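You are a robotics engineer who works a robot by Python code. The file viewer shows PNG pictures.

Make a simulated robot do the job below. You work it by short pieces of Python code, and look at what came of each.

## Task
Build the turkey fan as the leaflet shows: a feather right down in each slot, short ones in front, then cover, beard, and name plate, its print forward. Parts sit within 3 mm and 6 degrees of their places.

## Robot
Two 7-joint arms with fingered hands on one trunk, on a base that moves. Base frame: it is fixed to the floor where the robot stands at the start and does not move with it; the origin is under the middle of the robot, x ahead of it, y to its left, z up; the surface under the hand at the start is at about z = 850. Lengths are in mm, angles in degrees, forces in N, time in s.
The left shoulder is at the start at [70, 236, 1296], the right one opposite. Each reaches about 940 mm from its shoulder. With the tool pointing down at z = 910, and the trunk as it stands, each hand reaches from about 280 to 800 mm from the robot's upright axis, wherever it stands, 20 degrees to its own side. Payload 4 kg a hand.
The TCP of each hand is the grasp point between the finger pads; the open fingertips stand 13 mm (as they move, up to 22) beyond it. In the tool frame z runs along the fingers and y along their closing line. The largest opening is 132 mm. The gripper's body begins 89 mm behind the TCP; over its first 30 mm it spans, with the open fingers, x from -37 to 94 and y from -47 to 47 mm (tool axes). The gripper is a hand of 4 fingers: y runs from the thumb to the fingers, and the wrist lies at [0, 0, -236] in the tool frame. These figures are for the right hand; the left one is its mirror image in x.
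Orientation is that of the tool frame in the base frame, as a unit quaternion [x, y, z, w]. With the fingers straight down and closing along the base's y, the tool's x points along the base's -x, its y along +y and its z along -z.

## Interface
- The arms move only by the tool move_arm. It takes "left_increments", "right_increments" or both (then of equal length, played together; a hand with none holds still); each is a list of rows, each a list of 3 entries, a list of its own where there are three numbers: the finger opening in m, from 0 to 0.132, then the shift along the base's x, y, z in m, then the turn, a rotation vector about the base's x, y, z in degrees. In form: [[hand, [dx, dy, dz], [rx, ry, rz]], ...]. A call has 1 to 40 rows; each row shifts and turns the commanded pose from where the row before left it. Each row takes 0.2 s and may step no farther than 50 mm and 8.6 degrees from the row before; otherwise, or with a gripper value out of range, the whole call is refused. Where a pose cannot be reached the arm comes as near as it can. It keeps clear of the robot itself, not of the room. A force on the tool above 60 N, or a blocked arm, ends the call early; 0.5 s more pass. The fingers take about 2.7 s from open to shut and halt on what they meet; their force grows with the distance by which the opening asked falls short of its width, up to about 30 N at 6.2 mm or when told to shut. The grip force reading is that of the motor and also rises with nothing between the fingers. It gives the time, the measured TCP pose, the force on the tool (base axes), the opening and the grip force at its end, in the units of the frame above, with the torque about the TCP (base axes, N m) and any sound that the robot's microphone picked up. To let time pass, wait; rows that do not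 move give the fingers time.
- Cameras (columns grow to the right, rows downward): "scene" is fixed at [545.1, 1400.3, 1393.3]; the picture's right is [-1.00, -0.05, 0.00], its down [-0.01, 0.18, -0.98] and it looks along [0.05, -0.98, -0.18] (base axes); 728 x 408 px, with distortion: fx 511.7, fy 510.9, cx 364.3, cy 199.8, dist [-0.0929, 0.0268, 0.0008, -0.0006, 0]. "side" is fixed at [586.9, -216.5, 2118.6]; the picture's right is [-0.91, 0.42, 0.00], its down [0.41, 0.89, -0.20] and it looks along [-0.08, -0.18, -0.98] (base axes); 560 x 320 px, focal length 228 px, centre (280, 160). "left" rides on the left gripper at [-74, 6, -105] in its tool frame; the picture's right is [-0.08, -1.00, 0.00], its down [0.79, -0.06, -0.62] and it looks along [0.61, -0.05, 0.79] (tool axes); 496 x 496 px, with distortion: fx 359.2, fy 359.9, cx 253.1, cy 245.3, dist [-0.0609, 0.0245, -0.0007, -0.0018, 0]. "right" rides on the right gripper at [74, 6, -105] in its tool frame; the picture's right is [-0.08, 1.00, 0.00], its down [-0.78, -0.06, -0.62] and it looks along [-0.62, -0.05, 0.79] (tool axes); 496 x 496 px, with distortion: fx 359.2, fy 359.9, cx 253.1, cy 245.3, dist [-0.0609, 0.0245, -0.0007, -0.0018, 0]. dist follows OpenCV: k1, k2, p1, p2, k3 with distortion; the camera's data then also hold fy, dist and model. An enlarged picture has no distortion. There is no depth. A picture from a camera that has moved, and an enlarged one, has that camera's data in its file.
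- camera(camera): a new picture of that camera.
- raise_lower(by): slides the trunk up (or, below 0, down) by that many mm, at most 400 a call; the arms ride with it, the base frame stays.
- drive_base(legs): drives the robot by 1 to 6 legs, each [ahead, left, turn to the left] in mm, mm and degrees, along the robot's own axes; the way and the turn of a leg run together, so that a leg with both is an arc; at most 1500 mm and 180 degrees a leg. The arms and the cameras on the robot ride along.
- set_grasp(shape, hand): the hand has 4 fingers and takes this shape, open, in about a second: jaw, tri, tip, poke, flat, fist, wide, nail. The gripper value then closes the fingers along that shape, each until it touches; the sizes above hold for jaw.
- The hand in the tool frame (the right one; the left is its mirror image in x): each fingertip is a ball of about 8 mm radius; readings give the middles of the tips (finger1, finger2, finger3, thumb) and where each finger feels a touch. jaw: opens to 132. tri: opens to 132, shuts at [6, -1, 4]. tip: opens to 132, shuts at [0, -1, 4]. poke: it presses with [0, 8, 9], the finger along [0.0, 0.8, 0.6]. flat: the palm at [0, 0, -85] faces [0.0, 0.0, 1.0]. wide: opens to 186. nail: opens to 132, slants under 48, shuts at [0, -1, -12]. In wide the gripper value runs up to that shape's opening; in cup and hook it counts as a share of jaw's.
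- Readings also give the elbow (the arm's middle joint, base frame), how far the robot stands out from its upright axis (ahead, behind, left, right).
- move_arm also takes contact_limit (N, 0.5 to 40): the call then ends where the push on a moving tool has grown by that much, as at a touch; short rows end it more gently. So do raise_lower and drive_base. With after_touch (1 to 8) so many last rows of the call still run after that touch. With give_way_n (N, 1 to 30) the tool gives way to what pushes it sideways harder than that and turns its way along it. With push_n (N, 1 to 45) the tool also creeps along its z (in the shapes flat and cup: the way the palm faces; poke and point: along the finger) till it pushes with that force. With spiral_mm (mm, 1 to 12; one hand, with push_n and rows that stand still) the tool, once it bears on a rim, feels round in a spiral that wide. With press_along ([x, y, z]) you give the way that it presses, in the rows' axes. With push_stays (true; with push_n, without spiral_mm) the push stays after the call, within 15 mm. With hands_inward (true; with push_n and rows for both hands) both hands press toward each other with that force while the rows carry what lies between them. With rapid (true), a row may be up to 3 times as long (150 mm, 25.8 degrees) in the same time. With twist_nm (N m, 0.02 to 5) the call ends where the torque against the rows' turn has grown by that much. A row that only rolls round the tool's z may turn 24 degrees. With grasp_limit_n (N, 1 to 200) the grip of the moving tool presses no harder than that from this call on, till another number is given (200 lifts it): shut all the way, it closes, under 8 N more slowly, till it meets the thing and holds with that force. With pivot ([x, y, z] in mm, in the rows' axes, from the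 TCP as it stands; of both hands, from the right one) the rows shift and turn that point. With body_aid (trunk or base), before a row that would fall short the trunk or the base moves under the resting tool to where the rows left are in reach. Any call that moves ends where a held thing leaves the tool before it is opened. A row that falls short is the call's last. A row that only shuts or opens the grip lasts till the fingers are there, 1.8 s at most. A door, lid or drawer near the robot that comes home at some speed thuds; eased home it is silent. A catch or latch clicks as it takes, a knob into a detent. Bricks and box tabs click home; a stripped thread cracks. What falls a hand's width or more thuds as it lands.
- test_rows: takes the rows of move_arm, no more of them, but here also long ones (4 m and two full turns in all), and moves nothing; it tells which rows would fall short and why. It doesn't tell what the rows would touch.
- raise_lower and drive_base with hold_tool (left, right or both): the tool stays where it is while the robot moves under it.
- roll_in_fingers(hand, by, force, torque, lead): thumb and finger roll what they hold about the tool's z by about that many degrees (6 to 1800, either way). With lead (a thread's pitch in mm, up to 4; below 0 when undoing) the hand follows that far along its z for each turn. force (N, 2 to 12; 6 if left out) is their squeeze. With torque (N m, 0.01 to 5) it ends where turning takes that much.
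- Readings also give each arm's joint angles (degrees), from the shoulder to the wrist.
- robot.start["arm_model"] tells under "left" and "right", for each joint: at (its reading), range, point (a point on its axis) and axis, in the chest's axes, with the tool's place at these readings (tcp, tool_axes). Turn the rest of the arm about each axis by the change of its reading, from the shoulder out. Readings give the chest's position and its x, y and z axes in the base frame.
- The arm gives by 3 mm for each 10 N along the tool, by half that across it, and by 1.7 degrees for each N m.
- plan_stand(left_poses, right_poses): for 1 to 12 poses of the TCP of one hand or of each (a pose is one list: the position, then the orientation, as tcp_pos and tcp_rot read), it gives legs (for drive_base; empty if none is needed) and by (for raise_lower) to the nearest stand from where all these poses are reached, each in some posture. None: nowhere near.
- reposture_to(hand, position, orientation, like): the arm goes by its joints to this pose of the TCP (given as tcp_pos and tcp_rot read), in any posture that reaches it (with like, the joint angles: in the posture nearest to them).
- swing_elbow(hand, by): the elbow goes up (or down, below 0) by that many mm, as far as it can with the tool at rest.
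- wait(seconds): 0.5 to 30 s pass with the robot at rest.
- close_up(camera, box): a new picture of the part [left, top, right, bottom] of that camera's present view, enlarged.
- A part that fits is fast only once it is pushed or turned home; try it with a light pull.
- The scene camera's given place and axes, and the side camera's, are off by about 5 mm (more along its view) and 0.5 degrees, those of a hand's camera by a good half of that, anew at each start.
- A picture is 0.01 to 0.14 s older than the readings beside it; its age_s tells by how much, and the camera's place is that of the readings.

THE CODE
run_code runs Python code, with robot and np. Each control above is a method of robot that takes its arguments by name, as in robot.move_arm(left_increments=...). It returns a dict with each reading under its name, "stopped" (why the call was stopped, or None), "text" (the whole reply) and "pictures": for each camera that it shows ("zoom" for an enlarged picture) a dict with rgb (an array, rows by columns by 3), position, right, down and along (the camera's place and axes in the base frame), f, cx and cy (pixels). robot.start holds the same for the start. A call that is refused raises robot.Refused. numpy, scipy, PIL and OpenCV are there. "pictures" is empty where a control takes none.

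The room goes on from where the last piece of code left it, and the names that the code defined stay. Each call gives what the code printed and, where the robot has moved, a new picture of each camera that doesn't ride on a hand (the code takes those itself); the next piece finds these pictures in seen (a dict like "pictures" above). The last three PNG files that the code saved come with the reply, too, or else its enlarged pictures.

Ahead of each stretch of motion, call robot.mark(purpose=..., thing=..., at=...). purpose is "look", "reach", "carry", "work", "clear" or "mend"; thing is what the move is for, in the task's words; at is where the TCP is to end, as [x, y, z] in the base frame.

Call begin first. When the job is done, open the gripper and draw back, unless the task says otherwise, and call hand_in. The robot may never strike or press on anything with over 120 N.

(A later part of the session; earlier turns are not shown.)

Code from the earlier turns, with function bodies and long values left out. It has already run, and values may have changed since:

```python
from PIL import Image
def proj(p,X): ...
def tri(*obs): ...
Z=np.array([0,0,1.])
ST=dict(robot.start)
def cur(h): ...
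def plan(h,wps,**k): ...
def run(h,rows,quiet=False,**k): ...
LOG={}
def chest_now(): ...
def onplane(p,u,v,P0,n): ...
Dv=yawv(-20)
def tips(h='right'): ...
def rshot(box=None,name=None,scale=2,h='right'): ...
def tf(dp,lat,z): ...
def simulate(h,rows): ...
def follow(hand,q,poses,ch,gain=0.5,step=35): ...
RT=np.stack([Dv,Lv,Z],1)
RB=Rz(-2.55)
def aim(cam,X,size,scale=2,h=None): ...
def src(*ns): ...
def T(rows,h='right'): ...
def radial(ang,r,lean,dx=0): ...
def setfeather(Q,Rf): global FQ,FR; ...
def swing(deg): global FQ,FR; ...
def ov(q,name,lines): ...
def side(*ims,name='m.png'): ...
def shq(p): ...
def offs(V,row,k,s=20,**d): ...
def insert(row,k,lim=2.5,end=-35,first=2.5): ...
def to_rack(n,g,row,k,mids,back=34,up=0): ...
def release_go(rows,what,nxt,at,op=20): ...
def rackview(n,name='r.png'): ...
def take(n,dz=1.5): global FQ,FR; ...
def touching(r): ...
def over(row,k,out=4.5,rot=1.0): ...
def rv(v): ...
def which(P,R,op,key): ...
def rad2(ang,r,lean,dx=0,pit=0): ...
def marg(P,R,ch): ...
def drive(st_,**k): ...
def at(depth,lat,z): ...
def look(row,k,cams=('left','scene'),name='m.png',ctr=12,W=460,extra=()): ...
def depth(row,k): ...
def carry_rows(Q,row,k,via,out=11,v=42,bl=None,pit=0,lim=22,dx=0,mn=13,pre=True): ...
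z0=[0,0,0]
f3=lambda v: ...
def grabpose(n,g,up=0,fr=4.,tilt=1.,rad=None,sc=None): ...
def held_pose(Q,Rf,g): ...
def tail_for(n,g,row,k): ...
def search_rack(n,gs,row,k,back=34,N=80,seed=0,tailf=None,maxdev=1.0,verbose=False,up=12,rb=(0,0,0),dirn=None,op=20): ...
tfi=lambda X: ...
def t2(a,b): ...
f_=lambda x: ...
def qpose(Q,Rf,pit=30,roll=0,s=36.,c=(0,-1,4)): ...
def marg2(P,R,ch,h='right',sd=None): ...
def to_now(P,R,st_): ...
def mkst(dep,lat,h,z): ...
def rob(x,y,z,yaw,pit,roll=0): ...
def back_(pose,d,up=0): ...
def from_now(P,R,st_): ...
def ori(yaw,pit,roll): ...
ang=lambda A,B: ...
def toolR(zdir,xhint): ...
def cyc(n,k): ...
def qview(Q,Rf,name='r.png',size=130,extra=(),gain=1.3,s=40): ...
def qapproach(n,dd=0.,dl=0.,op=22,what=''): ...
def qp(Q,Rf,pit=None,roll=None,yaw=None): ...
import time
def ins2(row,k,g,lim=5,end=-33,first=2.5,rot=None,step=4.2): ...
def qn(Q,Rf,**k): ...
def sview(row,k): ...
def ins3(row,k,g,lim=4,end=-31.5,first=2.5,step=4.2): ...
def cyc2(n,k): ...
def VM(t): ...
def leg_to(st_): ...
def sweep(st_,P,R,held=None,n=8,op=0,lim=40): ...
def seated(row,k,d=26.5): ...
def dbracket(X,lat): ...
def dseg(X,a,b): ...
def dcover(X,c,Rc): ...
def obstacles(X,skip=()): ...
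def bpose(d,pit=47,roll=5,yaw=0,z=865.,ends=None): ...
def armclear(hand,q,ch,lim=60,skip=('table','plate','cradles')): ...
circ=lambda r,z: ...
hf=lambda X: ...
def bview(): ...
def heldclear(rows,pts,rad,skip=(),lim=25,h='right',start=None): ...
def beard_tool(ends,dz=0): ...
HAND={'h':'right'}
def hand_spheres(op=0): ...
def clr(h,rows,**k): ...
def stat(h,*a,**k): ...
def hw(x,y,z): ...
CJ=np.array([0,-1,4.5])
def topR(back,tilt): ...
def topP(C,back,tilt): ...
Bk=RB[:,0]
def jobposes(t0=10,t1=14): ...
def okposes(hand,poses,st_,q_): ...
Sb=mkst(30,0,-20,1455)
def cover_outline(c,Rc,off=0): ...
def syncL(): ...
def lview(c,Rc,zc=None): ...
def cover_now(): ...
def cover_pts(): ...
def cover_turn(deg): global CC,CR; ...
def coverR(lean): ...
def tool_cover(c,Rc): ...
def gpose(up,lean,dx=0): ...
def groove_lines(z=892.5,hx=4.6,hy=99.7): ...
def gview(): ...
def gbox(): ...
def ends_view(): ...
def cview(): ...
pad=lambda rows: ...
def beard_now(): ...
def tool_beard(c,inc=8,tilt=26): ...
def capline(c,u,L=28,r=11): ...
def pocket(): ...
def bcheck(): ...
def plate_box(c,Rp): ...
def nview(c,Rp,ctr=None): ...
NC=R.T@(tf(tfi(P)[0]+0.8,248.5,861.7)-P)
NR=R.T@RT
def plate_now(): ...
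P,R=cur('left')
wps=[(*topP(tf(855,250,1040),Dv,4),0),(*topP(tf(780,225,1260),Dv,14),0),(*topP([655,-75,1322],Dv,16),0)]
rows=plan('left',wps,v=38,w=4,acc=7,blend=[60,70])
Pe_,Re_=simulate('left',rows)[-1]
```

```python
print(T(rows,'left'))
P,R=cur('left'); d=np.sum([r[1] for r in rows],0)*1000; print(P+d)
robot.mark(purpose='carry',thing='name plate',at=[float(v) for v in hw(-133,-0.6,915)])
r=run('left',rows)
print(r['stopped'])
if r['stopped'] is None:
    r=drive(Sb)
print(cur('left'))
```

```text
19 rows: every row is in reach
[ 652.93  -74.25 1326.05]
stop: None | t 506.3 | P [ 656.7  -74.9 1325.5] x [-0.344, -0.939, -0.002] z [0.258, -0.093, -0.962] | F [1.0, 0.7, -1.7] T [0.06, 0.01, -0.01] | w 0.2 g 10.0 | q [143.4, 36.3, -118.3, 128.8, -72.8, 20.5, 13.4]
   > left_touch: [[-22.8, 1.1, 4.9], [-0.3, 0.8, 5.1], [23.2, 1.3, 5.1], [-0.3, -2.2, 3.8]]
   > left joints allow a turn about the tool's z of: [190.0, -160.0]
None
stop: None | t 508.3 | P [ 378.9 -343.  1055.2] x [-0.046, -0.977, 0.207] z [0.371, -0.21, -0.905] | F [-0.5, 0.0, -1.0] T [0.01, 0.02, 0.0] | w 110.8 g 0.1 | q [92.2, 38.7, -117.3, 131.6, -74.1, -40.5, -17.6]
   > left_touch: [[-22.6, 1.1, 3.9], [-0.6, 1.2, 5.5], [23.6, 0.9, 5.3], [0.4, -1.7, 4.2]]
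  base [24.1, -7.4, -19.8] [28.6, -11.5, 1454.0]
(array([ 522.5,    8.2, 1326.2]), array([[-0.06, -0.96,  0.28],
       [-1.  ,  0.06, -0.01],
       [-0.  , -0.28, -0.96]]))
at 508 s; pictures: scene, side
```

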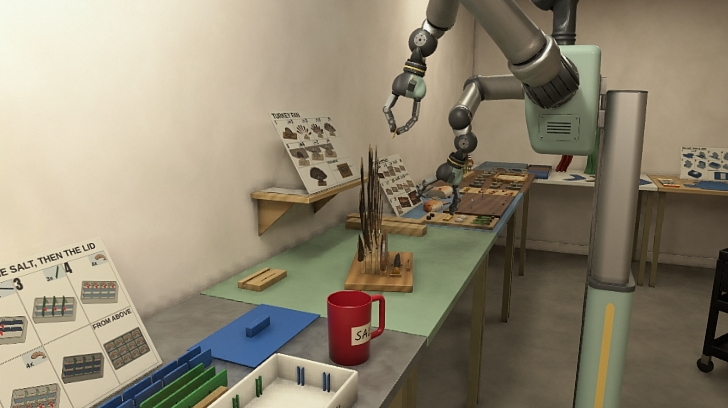

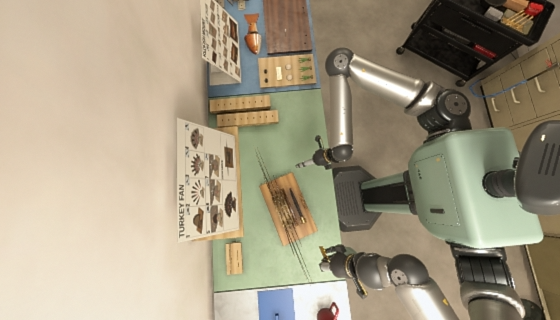

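```python
import time
time.sleep(1.5)
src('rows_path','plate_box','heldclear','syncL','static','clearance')
c,Rp=plate_now(); print(hf(c), Rp)
ql,qs=nview(c,Rp)
print(CJ)
```

```text
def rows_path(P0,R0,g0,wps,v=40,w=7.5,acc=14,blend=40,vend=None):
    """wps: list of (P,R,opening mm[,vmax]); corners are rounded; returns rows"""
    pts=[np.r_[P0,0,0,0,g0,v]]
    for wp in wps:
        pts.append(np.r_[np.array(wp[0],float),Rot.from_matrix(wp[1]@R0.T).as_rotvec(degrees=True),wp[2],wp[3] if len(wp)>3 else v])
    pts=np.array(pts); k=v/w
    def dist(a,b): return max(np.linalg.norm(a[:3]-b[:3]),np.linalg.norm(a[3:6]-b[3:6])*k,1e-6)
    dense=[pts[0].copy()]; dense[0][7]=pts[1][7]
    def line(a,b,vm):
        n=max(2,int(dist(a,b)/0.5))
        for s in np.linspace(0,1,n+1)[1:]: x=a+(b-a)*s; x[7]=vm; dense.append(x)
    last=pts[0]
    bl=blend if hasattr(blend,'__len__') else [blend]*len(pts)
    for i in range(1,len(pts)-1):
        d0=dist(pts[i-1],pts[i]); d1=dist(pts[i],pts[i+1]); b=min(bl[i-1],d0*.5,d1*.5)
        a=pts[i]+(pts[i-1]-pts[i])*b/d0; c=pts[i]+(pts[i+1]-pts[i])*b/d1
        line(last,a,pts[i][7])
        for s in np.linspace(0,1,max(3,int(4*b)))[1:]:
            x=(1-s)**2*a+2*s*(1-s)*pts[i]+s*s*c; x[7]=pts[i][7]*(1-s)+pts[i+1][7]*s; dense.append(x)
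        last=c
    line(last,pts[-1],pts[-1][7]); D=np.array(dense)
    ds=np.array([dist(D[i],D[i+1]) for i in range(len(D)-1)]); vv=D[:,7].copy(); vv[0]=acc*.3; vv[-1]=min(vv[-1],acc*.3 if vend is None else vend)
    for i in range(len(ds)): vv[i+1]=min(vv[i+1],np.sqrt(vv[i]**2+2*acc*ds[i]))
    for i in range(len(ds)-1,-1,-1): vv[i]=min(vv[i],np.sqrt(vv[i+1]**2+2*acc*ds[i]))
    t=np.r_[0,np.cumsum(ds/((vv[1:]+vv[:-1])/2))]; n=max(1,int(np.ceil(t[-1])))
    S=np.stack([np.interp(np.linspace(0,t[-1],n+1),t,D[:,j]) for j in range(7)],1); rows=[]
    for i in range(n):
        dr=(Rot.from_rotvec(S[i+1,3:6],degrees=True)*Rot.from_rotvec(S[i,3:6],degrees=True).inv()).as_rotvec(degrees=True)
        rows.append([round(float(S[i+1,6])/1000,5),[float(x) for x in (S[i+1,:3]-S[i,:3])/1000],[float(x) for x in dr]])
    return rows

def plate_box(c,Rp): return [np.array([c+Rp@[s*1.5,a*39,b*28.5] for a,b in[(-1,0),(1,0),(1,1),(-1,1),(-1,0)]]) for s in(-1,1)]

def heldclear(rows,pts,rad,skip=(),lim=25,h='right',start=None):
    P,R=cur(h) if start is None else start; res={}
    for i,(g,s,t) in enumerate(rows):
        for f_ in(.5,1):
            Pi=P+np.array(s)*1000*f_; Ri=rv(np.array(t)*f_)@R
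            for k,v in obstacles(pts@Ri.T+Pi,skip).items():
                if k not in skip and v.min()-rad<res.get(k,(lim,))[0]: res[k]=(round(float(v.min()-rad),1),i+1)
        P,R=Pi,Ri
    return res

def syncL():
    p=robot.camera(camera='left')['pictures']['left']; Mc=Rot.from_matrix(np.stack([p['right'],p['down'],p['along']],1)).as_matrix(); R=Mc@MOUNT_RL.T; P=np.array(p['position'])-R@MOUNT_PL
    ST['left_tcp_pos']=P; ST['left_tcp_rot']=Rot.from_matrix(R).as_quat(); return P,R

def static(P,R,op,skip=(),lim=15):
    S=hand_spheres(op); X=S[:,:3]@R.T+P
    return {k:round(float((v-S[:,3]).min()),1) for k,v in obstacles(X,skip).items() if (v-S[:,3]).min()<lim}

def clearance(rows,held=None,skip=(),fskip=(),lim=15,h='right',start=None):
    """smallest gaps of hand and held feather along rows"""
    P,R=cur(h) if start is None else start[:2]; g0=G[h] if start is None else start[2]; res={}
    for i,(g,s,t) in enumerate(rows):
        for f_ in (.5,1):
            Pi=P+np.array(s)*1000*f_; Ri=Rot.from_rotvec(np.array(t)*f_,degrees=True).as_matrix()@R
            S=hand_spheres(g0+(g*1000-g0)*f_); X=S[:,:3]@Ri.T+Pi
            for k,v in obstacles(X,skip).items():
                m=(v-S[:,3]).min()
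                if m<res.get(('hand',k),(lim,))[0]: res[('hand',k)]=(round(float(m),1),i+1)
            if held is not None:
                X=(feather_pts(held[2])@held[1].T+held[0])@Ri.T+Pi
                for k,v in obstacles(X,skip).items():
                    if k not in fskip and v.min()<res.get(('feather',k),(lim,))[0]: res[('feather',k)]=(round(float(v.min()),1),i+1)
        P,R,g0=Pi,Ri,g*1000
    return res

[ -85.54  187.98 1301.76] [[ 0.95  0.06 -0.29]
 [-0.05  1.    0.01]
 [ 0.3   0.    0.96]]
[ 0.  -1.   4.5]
at 508 s; pictures: a.png, b.png
```

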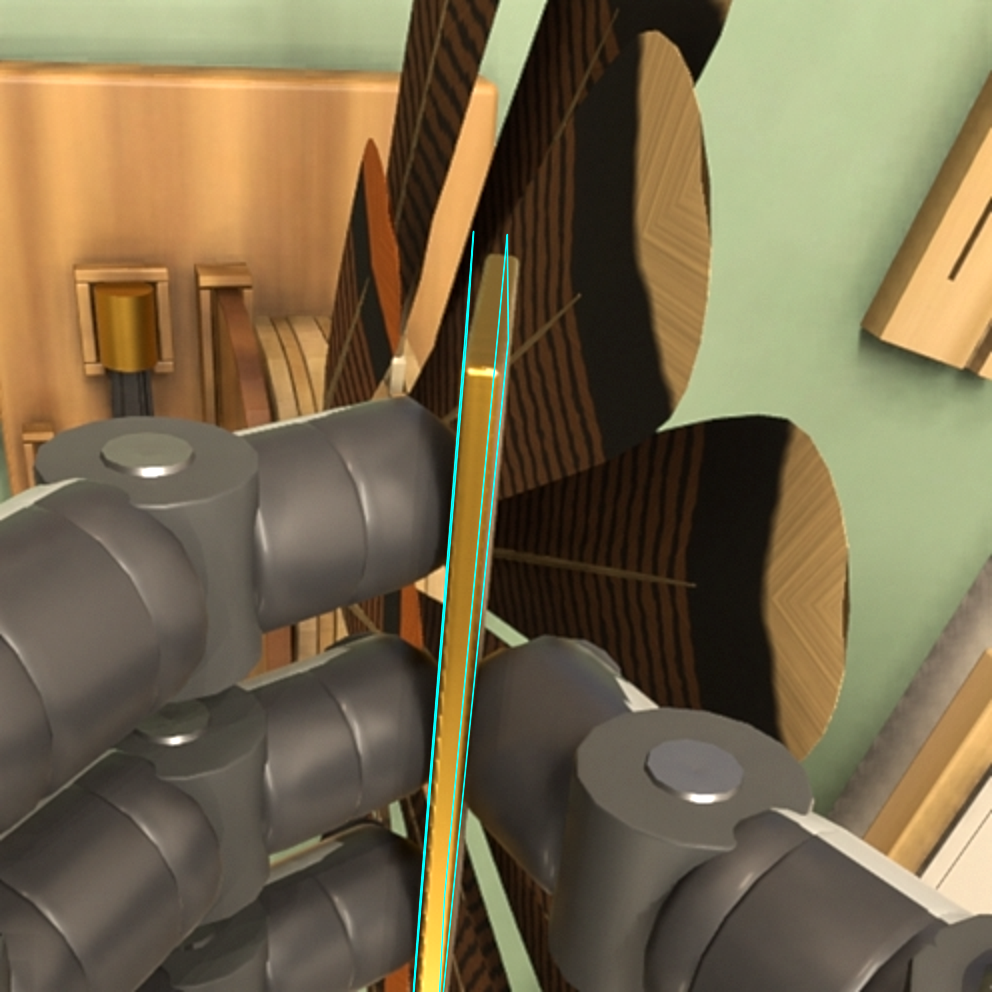

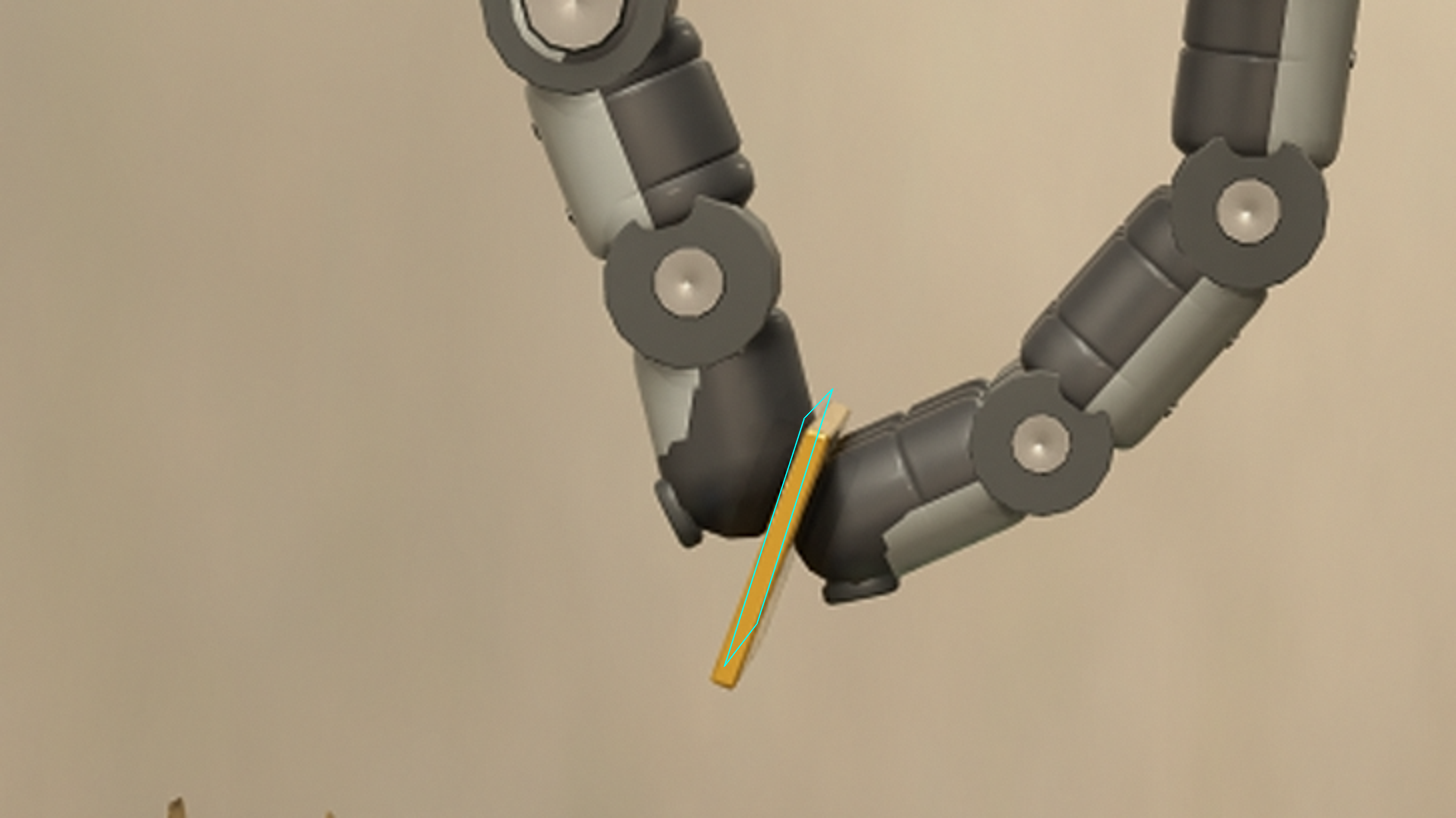

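```python
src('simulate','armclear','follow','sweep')
NR0,NC0=NR.copy(),NC.copy()
# turn the model 2.4 deg about the pinch line (bottom toward the thumb)
pin=np.array([0,-1,4.5]); Q=rv(np.array([2.4,0,0])); 
print(Q@(NC0-pin)+pin, Q@NR0)
```

```text
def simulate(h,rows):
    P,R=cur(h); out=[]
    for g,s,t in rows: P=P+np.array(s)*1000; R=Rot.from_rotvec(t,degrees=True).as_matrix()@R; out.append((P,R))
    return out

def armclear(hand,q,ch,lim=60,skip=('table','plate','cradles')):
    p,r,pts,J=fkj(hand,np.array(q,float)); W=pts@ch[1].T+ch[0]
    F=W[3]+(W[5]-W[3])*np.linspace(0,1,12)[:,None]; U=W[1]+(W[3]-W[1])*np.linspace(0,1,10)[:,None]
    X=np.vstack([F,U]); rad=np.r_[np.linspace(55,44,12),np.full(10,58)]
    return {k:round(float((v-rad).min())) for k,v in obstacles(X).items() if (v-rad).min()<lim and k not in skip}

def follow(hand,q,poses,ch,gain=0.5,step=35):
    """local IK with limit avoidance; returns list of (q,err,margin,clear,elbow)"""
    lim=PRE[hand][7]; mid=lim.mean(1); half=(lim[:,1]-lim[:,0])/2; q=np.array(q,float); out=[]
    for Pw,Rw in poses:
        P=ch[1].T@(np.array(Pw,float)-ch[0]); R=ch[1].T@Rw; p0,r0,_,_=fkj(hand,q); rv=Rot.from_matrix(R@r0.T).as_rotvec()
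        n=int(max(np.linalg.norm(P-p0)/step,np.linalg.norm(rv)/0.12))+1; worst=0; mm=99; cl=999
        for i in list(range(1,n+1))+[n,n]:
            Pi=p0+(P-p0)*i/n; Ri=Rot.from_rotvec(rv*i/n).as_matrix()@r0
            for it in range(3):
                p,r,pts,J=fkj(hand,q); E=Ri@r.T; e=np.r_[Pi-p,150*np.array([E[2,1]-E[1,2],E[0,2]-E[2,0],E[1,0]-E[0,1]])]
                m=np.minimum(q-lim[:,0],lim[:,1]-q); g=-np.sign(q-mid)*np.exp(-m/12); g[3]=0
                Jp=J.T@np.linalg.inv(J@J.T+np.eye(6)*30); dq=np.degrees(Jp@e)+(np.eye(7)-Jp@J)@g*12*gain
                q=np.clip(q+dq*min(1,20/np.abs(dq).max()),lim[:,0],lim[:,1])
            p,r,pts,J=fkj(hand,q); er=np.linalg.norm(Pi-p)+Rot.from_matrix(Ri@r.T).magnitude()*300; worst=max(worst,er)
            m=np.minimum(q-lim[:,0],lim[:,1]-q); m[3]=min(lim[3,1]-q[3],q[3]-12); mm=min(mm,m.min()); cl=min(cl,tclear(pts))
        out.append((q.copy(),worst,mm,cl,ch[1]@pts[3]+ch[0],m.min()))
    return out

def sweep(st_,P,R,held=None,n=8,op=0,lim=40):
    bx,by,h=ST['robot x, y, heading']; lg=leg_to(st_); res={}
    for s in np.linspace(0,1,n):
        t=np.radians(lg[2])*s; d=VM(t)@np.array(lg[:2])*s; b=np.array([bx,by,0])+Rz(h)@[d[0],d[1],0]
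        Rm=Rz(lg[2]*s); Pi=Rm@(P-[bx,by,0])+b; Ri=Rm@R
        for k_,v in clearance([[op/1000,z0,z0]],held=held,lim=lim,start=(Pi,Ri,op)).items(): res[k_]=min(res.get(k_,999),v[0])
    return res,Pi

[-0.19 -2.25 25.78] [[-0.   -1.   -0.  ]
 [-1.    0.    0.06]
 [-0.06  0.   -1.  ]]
at 508 s; pictures: none, as the robot has not moved
```

```python
NC=Q@(NC0-pin)+pin; NR=Q@NR0
def plate_pose(cb,lean=0.,yaw=0.,roll=0.):
    Rp=rv(Z*yaw)@rv(RB[:,1]*lean)@rv(Bk*roll)@np.stack([Bk,RB[:,1],Z],1); R=Rp@NR.T
    return cb-R@NC,R
Ph,Rh=plate_pose(hw(-133.1,-0.6,897))
print(hf(Ph),Rh, stat('left',Ph,Rh,3,lim=40))
P1,R1=topP(hw(-160,60,1200),Bk,12)
P2,R2=plate_pose(hw(-136,-0.6,960),lean=-2)
rows=plan('left',[(P1,R1,0,40),(P2,R2,0,40),(Ph,Rh,0,20)],v=40,acc=10,blend=[70,40])
print(T(rows,'left')); print(clr('left',rows,lim=60))
pts=np.array([NC+NR@[0,a*39,b*28.5] for a in(-1,0,1) for b in(0,1)])
print(heldclear(rows,pts,1.5,h='left',lim=60))
q=ST['left_joints'] if 'left_joints' in ST else None
print([k for k in ST])
```

```text
[-133.75   -0.81  922.87] [[-0.04 -1.   -0.06]
 [-1.    0.04  0.  ]
 [-0.    0.06 -1.  ]] {'plate': 36.4, 'cradles': 18.4, 'hub': 35.8, 'cover': 21.1, 'beard': 23.1}
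16 rows: every row is in reach
{('hand', (3, 0.5)): (44.7, 16), ('hand', 'cover'): (21.7, 16), ('hand', (3, -0.5)): (44.3, 16), ('hand', 'hub'): (36.4, 16), ('hand', 'cradles'): (18.5, 16), ('hand', 'beard'): (24.1, 16), ('hand', 'plate'): (36.5, 16), ('hand', 'table'): (58.5, 16), ('hand', (2, -0.5)): (59.5, 16), ('hand', (2, 0.5)): (60.0, 16), ('hand', (3, -1.5)): (59.2, 16)}
{'cradles': (5.0, 16), 'beard': (27.7, 16), 'plate': (23.0, 16), 'table': (45.0, 16)}
['stopped', 'text', 'clock', 'left_tcp_pos', 'left_tcp_rot', 'left_wrist_force', 'left_ft_torque', 'left_grip_width', 'left_gripper_force', 'left_shape', 'left_fingertips', 'left_joint angles', 'left_elbow', 'right_tcp_pos', 'right_tcp_rot', 'right_wrist_force', 'right_ft_torque', 'right_grip_width', 'right_gripper_force', 'right_shape', 'right_fingertips', 'right_joint angles', 'right_elbow', 'trunk travel left (down, up)', 'robot x, y, heading', 'stands out', 'chest position', 'chest axes', 'pictures', 'arm_model', "left joints allow a turn about the tool's z of", "right joints allow a turn about the tool's z of", 'left_mean force', 'right_mean force', 'right_touch', 'stopped in row 6 (right hand)', 'stopped in leg 1', 'stopped in row 10 (right hand)', 'stopped in row 11 (right hand)', 'stopped in row 4 (right hand)', 'stopped in row 5 (right hand)', 'stopped in row 9 (right hand)', 'a touch in row 8; it went on from row 9', 'left_touch']
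at 508 s; pictures: scene, side
```

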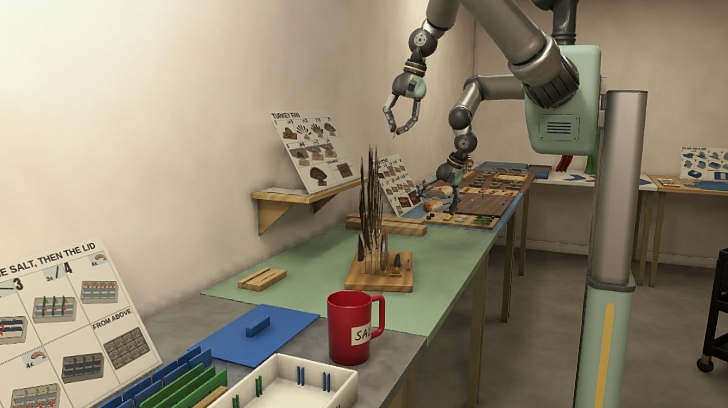

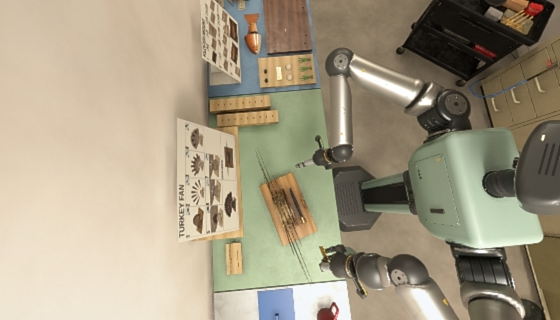

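```python
Ph,Rh=plate_pose(hw(-133.1,-0.6,895))
rows=plan('left',[(P1,R1,0,40),(P2,R2,0,40),(Ph,Rh,0,20)],v=40,acc=10,blend=[70,40])
ch=chest_now(); o=follow('left',ST['left_joint angles'],simulate('left',rows),ch)
for i,x in enumerate(o): print(i,np.round(x[0]),round(x[1],1),round(x[2]),armclear('left',x[0],ch))
print(T(rows,'left'))
```

```text
0 [ 144.   34. -121.  128.  -70.   21.   15.] 0.0 13 {}
1 [ 144.   31. -121.  129.  -67.   20.   18.] 0.0 15 {}
2 [ 141.   28. -121.  129.  -65.   19.   22.] 0.0 15 {}
3 [ 138.   23. -120.  128.  -63.   16.   27.] 0.0 15 {}
4 [ 134.   18. -120.  127.  -61.   14.   31.] 0.0 16 {}
5 [ 130.   13. -120.  124.  -59.   12.   33.] 0.0 18 {}
6 [ 125.    9. -121.  121.  -58.   10.   34.] 0.0 21 {}
7 [ 119.    7. -122.  116.  -57.    8.   32.] 0.0 24 {}
8 [ 113.    6. -123.  111.  -57.    6.   28.] 0.0 23 {}
9 [ 106.    5. -124.  104.  -56.    5.   24.] 0.0 22 {}
10 [ 100.    4. -124.   97.  -56.    5.   19.] 0.0 22 {}
11 [  94.    3. -124.   90.  -56.    5.   15.] 0.0 22 {}
12 [  90.    2. -124.   85.  -56.    4.   11.] 0.0 22 {}
13 [  86.    2. -123.   81.  -56.    4.    8.] 0.0 23 {(2, 0.5): 57}
14 [  83.    2. -122.   78.  -57.    3.    5.] 0.0 24 {(2, -0.5): 59, (2, 0.5): 56, (3, 0.5): 55, (3, -0.5): 54}
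15 [  81.    2. -121.   76.  -57.    2.    4.] 0.0 25 {(2, -0.5): 57, (2, 0.5): 56, (3, 0.5): 51, (3, -0.5): 50}
16 rows: every row is in reach
at 508 s; pictures: scene, side
```

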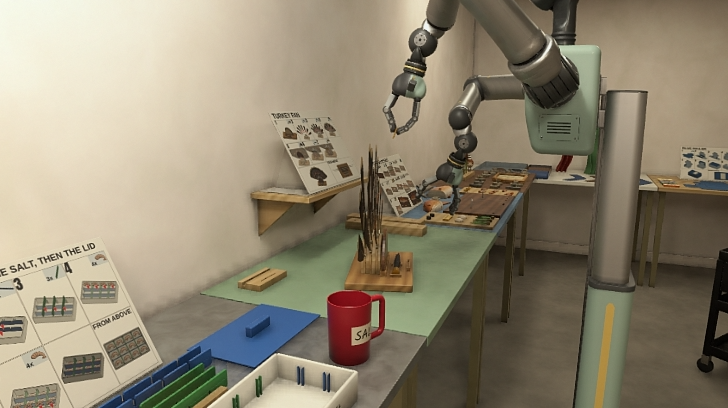

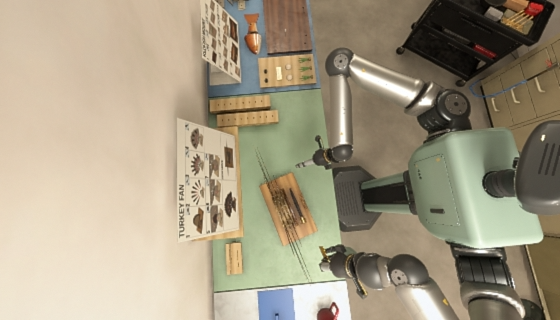

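```python
robot.mark(purpose='carry',thing='name plate',at=[float(v) for v in Ph])
r=run('left',rows)
time.sleep(2)
def slot_lines():
    o=np.array([hw(x,y,884.8) for x,y in[(-127.3,-44.6),(-127.3,43.4),(-138.9,43.4),(-138.9,-44.6),(-127.3,-44.6)]])
    i=np.array([hw(x,y,884.8) for x,y in[(-131,-40.1),(-131,38.9),(-135.2,38.9),(-135.2,-40.1),(-131,-40.1)]])
    return [o,i]
P,R=syncL(); c,Rp=plate_now(); print(hf(c),np.round(RB.T@Rp,3))
ql=shq(rshot([130,30,390,290],None,2,'left')); a=ov(ql,None,plate_box(c,Rp)+slot_lines()); Image.fromarray(np.clip(a*1.2,0,255).astype(np.uint8)).save('a.png')
qs=shq(aim('scene',c+Z*5,60,scale=2)); ov(qs,'b.png',[])
qr=shq(aim('right',c+Z*5,130,scale=2)); a=ov(qr,None,[]); Image.fromarray(np.clip(a[::-1,::-1]*1.2,0,255).astype(np.uint8)).save('c.png')
```

```text
stop: None | t 512.0 | P [ 476.7 -176.   918.9] x [-0.042, -0.999, -0.0] z [-0.061, 0.003, -0.998] | F [1.0, 0.9, -0.6] T [0.0, -0.01, -0.01] | w 0.2 g 10.2 | q [86.2, -0.2, -129.4, 79.4, -50.0, 6.2, 9.5]
   > left_touch: [[-22.9, 0.5, 3.6], [0.3, 1.2, 4.5], [23.6, 1.2, 3.9], [0.0, -2.1, 4.3]]
   > left joints allow a turn about the tool's z of: [190.0, -180.0]
[-132.25    1.23  894.05] [[ 1. -0. -0.]
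 [ 0.  1.  0.]
 [ 0. -0.  1.]]
at 512 s; pictures: scene, side, a.png, b.png, c.png
```

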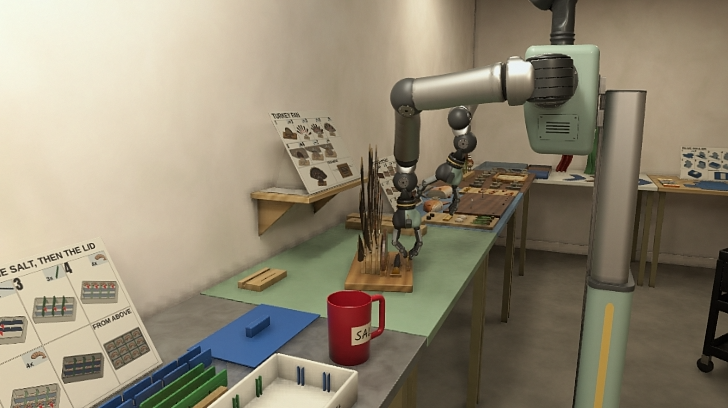

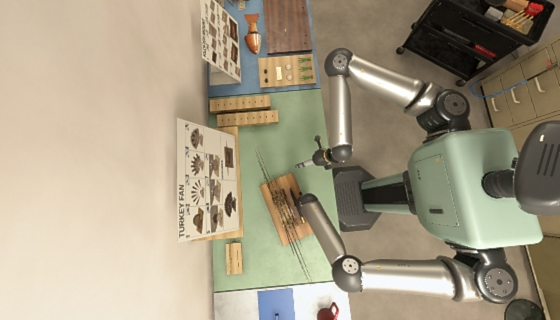

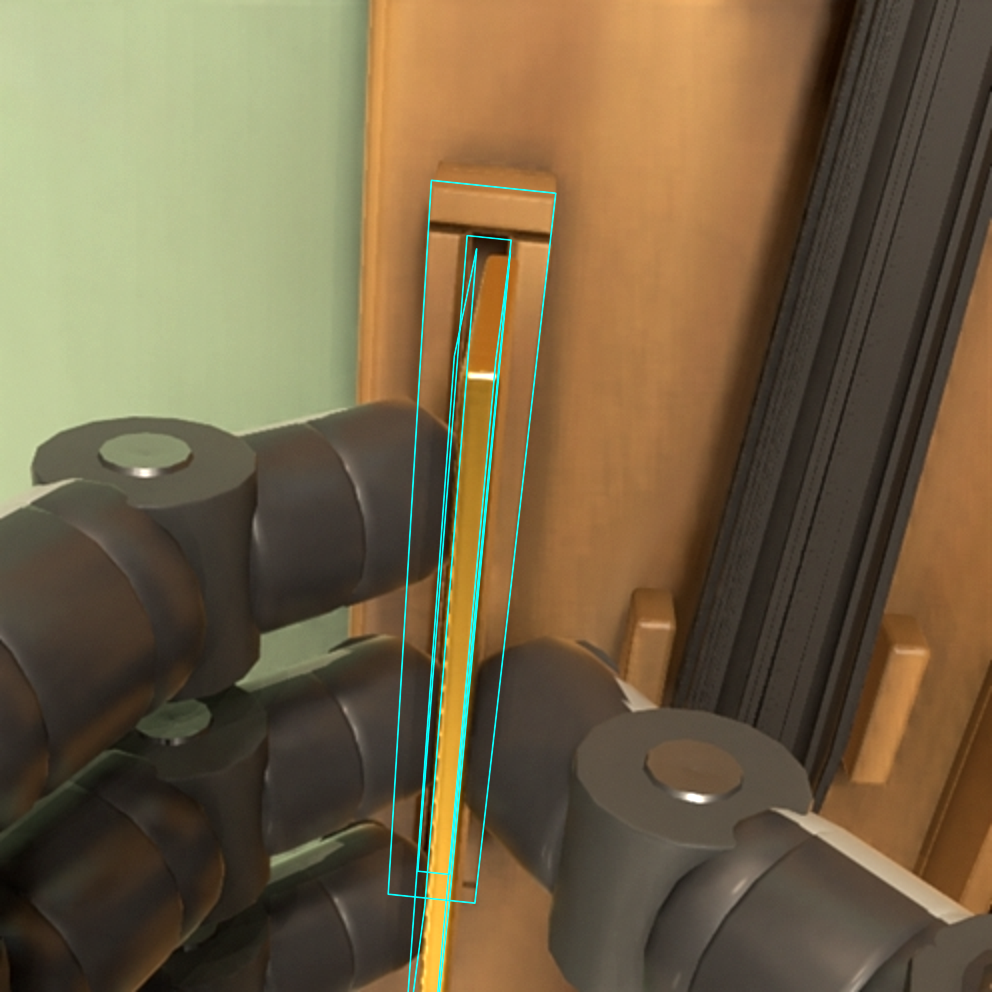

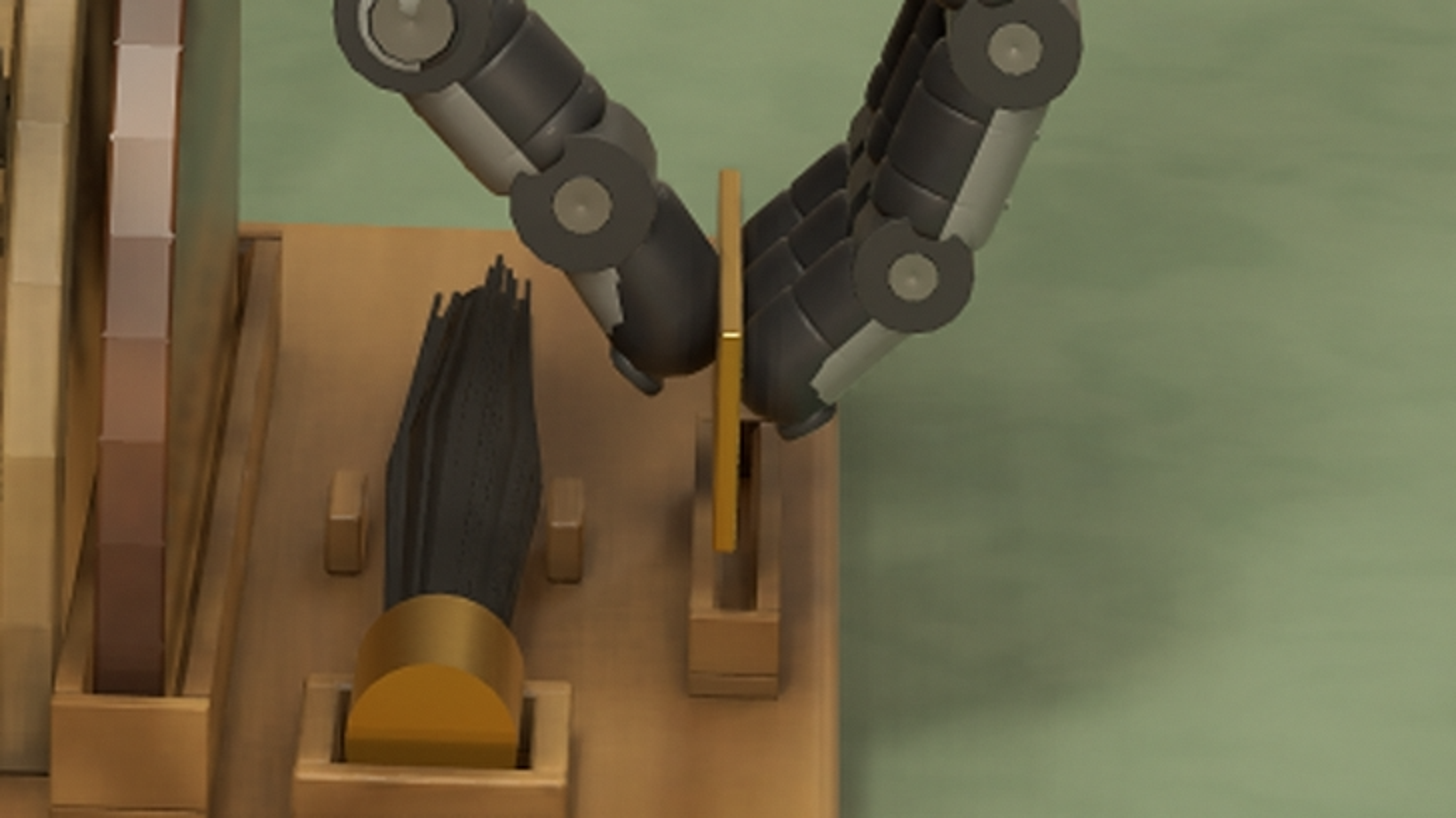

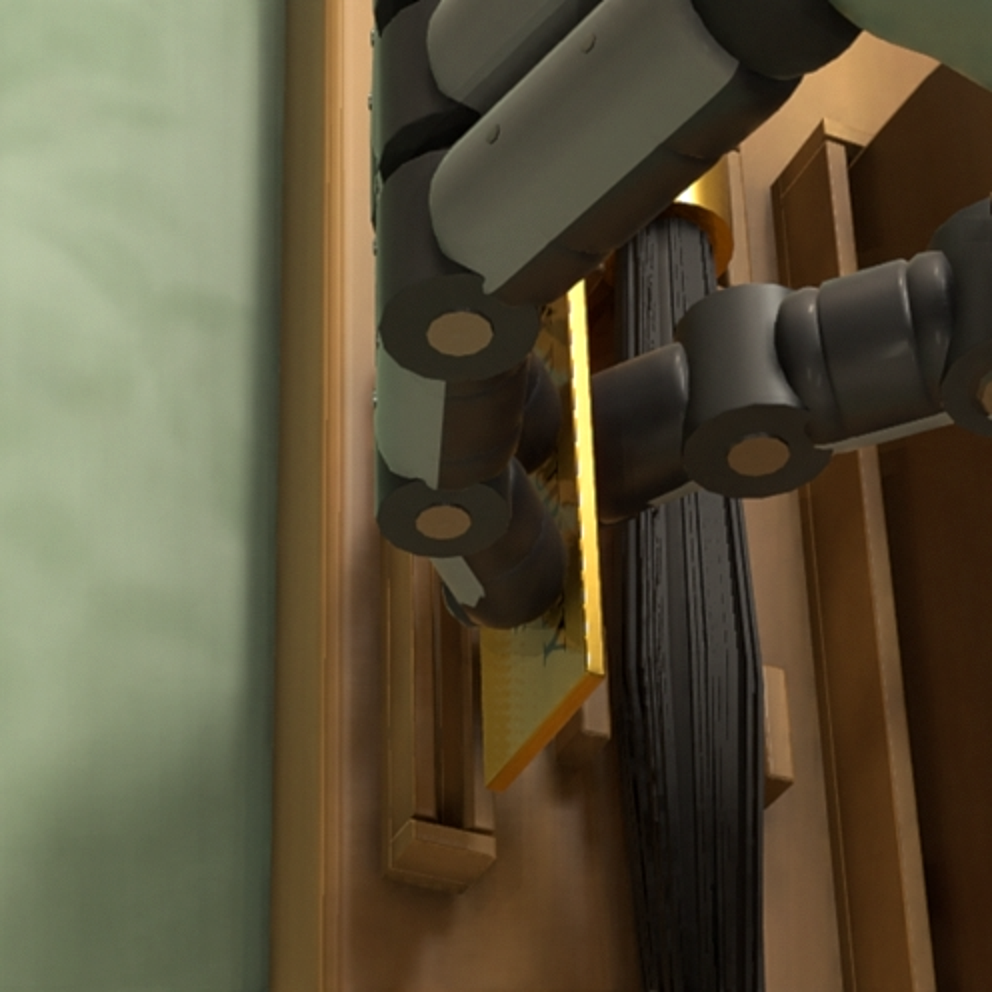

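```python
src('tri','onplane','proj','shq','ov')
def fl(p): return (991-p[0],991-p[1])
print('slot model in scene',np.round(proj(qs,np.array([hw(-133.1,43.4,884.8),hw(-133.1,38.9,884.8),hw(-133.1,-44.6,884.8),hw(-133.1,43.4,874)])),1))
print('slot model in right',991-np.round(proj(qr,np.array([hw(-133.1,-44.6,884.8),hw(-133.1,-40.1,884.8),hw(-127.3,-44.6,884.8),hw(-138.9,-44.6,884.8)])),1))
print('slot model in left',np.round(proj(ql,np.array([hw(-133.1,43.4,884.8),hw(-133.1,38.9,884.8)])),1))
LOG['np1']=(ql,qs,qr)
def crop(q,box,k,name,flip=False,g=1.3):
    a=q['rgb'][::-1,::-1] if flip else q['rgb']
    im=Image.fromarray(np.clip(a.astype(float)*g,0,255).astype(np.uint8)); print(im.size)
Image.open('a.png').crop((380,130,620,420)).resize((960,1160),Image.LANCZOS).save('a2.png')
Image.open('b.png').crop((640,380,840,720)).resize((600,1020),Image.LANCZOS).save('b2.png')
Image.open('c.png').crop((360,620,640,920)).resize((1120,1200),Image.LANCZOS).save('c2.png')
```

```text
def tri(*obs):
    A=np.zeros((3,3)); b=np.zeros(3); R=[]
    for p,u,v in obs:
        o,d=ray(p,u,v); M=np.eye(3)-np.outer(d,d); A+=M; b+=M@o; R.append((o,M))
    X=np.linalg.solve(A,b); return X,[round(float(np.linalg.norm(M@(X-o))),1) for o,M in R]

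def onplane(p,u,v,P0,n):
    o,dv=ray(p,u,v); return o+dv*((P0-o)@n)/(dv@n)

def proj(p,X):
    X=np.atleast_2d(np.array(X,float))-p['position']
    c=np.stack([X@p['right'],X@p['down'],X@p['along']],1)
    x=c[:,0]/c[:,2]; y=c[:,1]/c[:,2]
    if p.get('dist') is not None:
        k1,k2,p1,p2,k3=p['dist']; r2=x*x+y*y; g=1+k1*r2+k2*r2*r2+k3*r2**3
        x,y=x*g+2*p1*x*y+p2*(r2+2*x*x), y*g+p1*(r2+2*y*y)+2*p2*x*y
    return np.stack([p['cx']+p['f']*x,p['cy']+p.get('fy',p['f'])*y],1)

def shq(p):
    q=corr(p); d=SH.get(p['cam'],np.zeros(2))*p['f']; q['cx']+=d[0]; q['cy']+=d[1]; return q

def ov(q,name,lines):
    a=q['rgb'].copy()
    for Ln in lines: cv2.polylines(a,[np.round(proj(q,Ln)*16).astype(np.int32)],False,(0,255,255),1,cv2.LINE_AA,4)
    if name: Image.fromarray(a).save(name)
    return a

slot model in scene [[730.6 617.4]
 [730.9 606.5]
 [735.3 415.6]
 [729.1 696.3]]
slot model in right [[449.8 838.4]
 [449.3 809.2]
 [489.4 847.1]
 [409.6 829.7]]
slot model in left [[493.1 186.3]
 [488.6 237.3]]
at 512 s; pictures: a2.png, b2.png, c2.png
```

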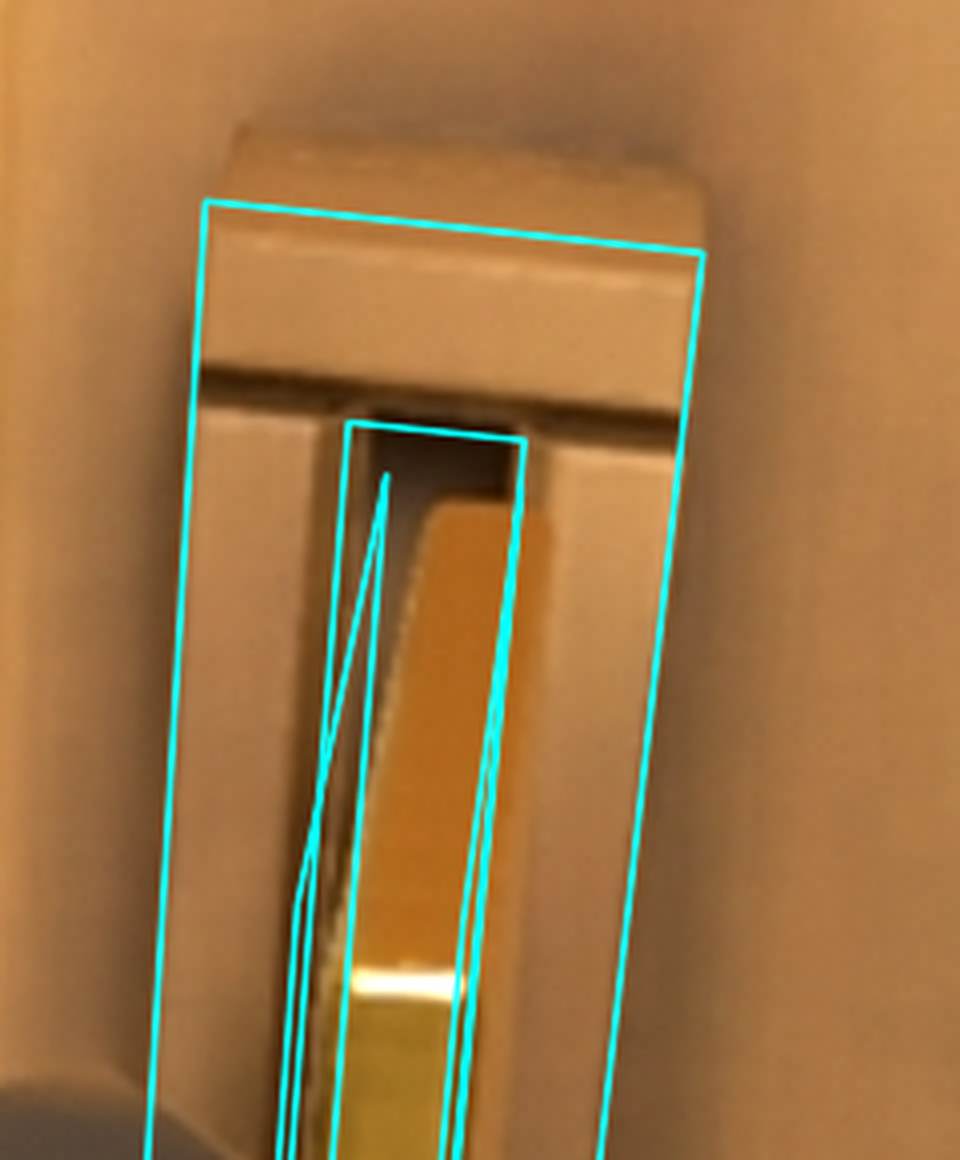

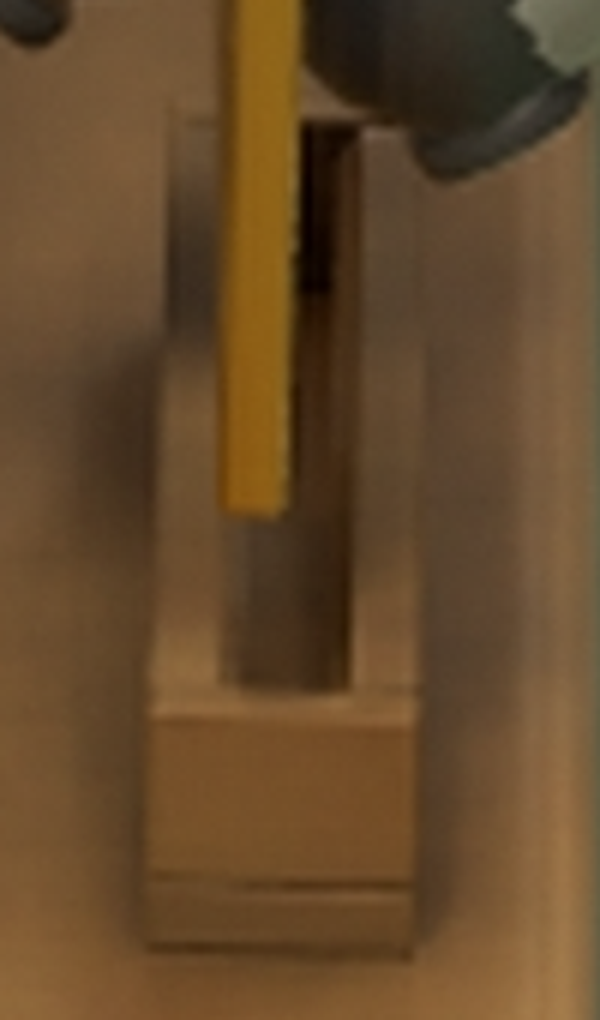

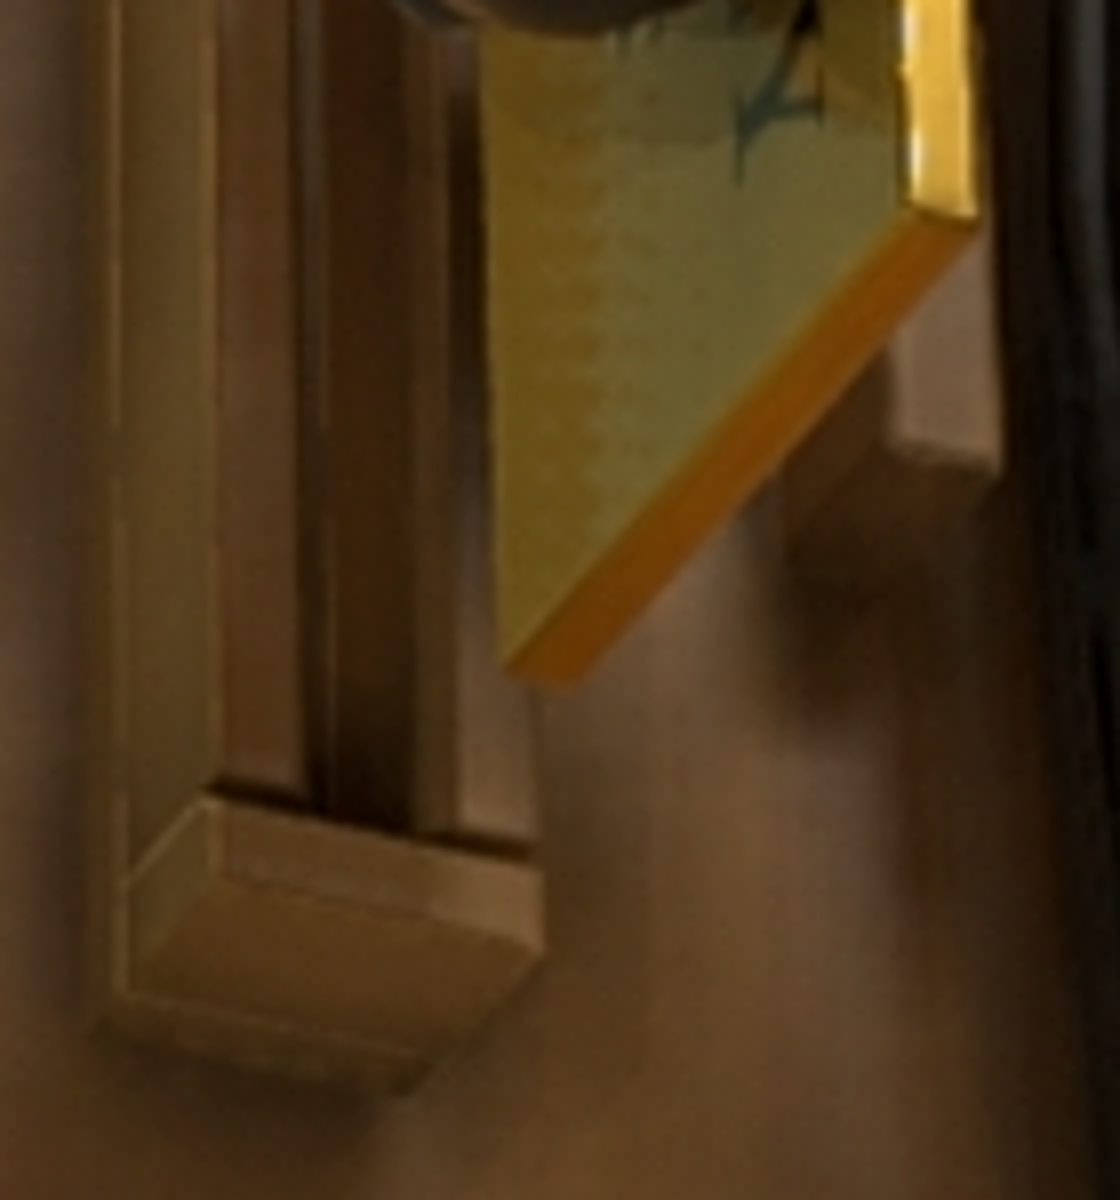

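```python
def shifted(q,X,uv):
    q=dict(q); d=np.array(uv)-proj(q,X)[0]; q['cx']+=d[0]; q['cy']+=d[1]; return q
for nm,uv in[('outer',(493.8,193.8)),('inner',(490,227.5))]: print(nm,hf(onplane(ql,*uv,np.array([0,0,884.8]),Z)))
for nm,uv in[('outer',fl((453.8,848))),('inner',fl((453.8,828)))]: print(nm,hf(onplane(qr,*uv,np.array([0,0,884.8]),Z)))
Xo=onplane(ql,493.8,193.8,np.array([0,0,884.8]),Z)
qs2=shifted(qs,Xo,(734.7,619.3))
for nm,a,b in[('bl',(502,255.8),(724.3,552.3)),('tl',(481.8,376.3),(731,336))]:
    X,e=tri((ql,*a),(qs2,*b)); print(nm,hf(X),e)
Xr=onplane(qr,*fl((453.8,848)),np.array([0,0,884.8]),Z)
print('far end in scene',proj(qs2,Xr))
# right end of the plate from right camera, on the plane x = slot centre + 1.8
for nm,uv in[('br',fl((495.5,790))),('tr',fl((595.8,673.8)))]:
    print(nm,hf(onplane(qr,*uv,Xr+Bk*1.7,Bk)), [np.round(hf(onplane(qr,*uv,np.array([0,0,z]),Z)),1) for z in((893,894,895) if nm=='br' else (921.5,922.5,923.5))])
X,e=tri((qr,*fl((595.8,673.8))),(qs2,731,171)); print('tr',hf(X),e)
print(hf(ql['position']),hf(qr['position']),hf(qs['position']))
```

```text
outer [-132.98   42.77  884.8 ]
inner [-133.06   39.8   884.8 ]
outer [-132.51  -45.9   884.8 ]
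inner [-132.46  -42.83  884.8 ]
bl [-131.52   39.51  892.8 ] [0.0, 0.0]
tl [-131.78   38.81  922.05] [0.0, 0.0]
far end in scene [[736.02 416.12]]
br [-130.81  -41.86  894.24] [array([-130.2,  -41. ,  893. ]), array([-130.7,  -41.7,  894. ]), array([-131.2,  -42.4,  895. ])]
tr [-130.81  -41.34  922.62] [array([-130.2,  -40.5,  921.5]), array([-130.8,  -41.3,  922.5]), array([-131.3,  -42. ,  923.5])]
tr [-130.77  -40.61  921.53] [0.5, 0.5]
[-129.66   73.03 1018.91] [-264.56 -226.81 1165.62] [-134.63 1577.33 1391.04]
at 512 s; pictures: none, as the robot has not moved
```

```python
d=RB@np.array([-1.6,-0.6,0])
st=[d*0.6-Z*1.5,d*0.4-Z*2,-Z*2.5,-Z*3,-Z*3,-Z*2,-Z*1.5,-Z*1.2,-Z*1.0,-Z*1.0]
rows=[[0.0,[float(x) for x in s/1000],[0,0,0]] for s in st]
P0,R0=cur('left')
robot.mark(purpose='carry',thing='name plate',at=[float(v) for v in P0+d-Z*16])
r=run('left',rows,contact_limit=3)
time.sleep(2)
P,R=syncL(); c,Rp=plate_now(); print(hf(c),hf(P)-hf(P0))
def nshots(c):
    ql=shq(rshot([130,30,390,290],None,2,'left')); a=ov(ql,None,[]); Image.fromarray(np.clip(a*1.2,0,255).astype(np.uint8)).save('a.png')
    qs=shq(aim('scene',hw(-131.5,0,899),60,scale=2)); ov(qs,'b.png',[])
    qr=shq(aim('right',hw(-131.5,0,899),130,scale=2)); a=ov(qr,None,[]); Image.fromarray(np.clip(a[::-1,::-1]*1.4,0,255).astype(np.uint8)).save('c.png')
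    return ql,qs,qr
ql,qs,qr=nshots(c)
```

```text
stop: stopped in row 9 (left hand): the force on the tool changed by as much as was asked; the commanded pose now lies on the row's line, as far along as the tool got | t 514.3 | P [ 474.1 -177.4  903.6] x [-0.042, -0.999, -0.0] z [-0.061, 0.003, -0.998] | F [0.6, 0.2, 0.0] T [-0.01, 0.0, -0.01] | w 0.2 g 9.8 | q [84.2, -1.1, -130.1, 77.2, -49.2, 5.7, 8.7]
   > left_touch: [[-22.5, 0.8, 5.1], [0.1, 0.7, 4.3], [22.9, 0.6, 4.5], [-1.1, -1.9, 4.2]]
   > left joints allow a turn about the tool's z of: [190.0, -190.0]
   > stopped in row 9 (left hand): the force on the tool changed by as much as was asked; the commanded pose now lies on the row's line, as far along as the tool got
[-134.27    0.01  879.  ] [ -2.01  -1.27 -15.05]
at 514 s; pictures: scene, side, a.png, b.png, c.png
```

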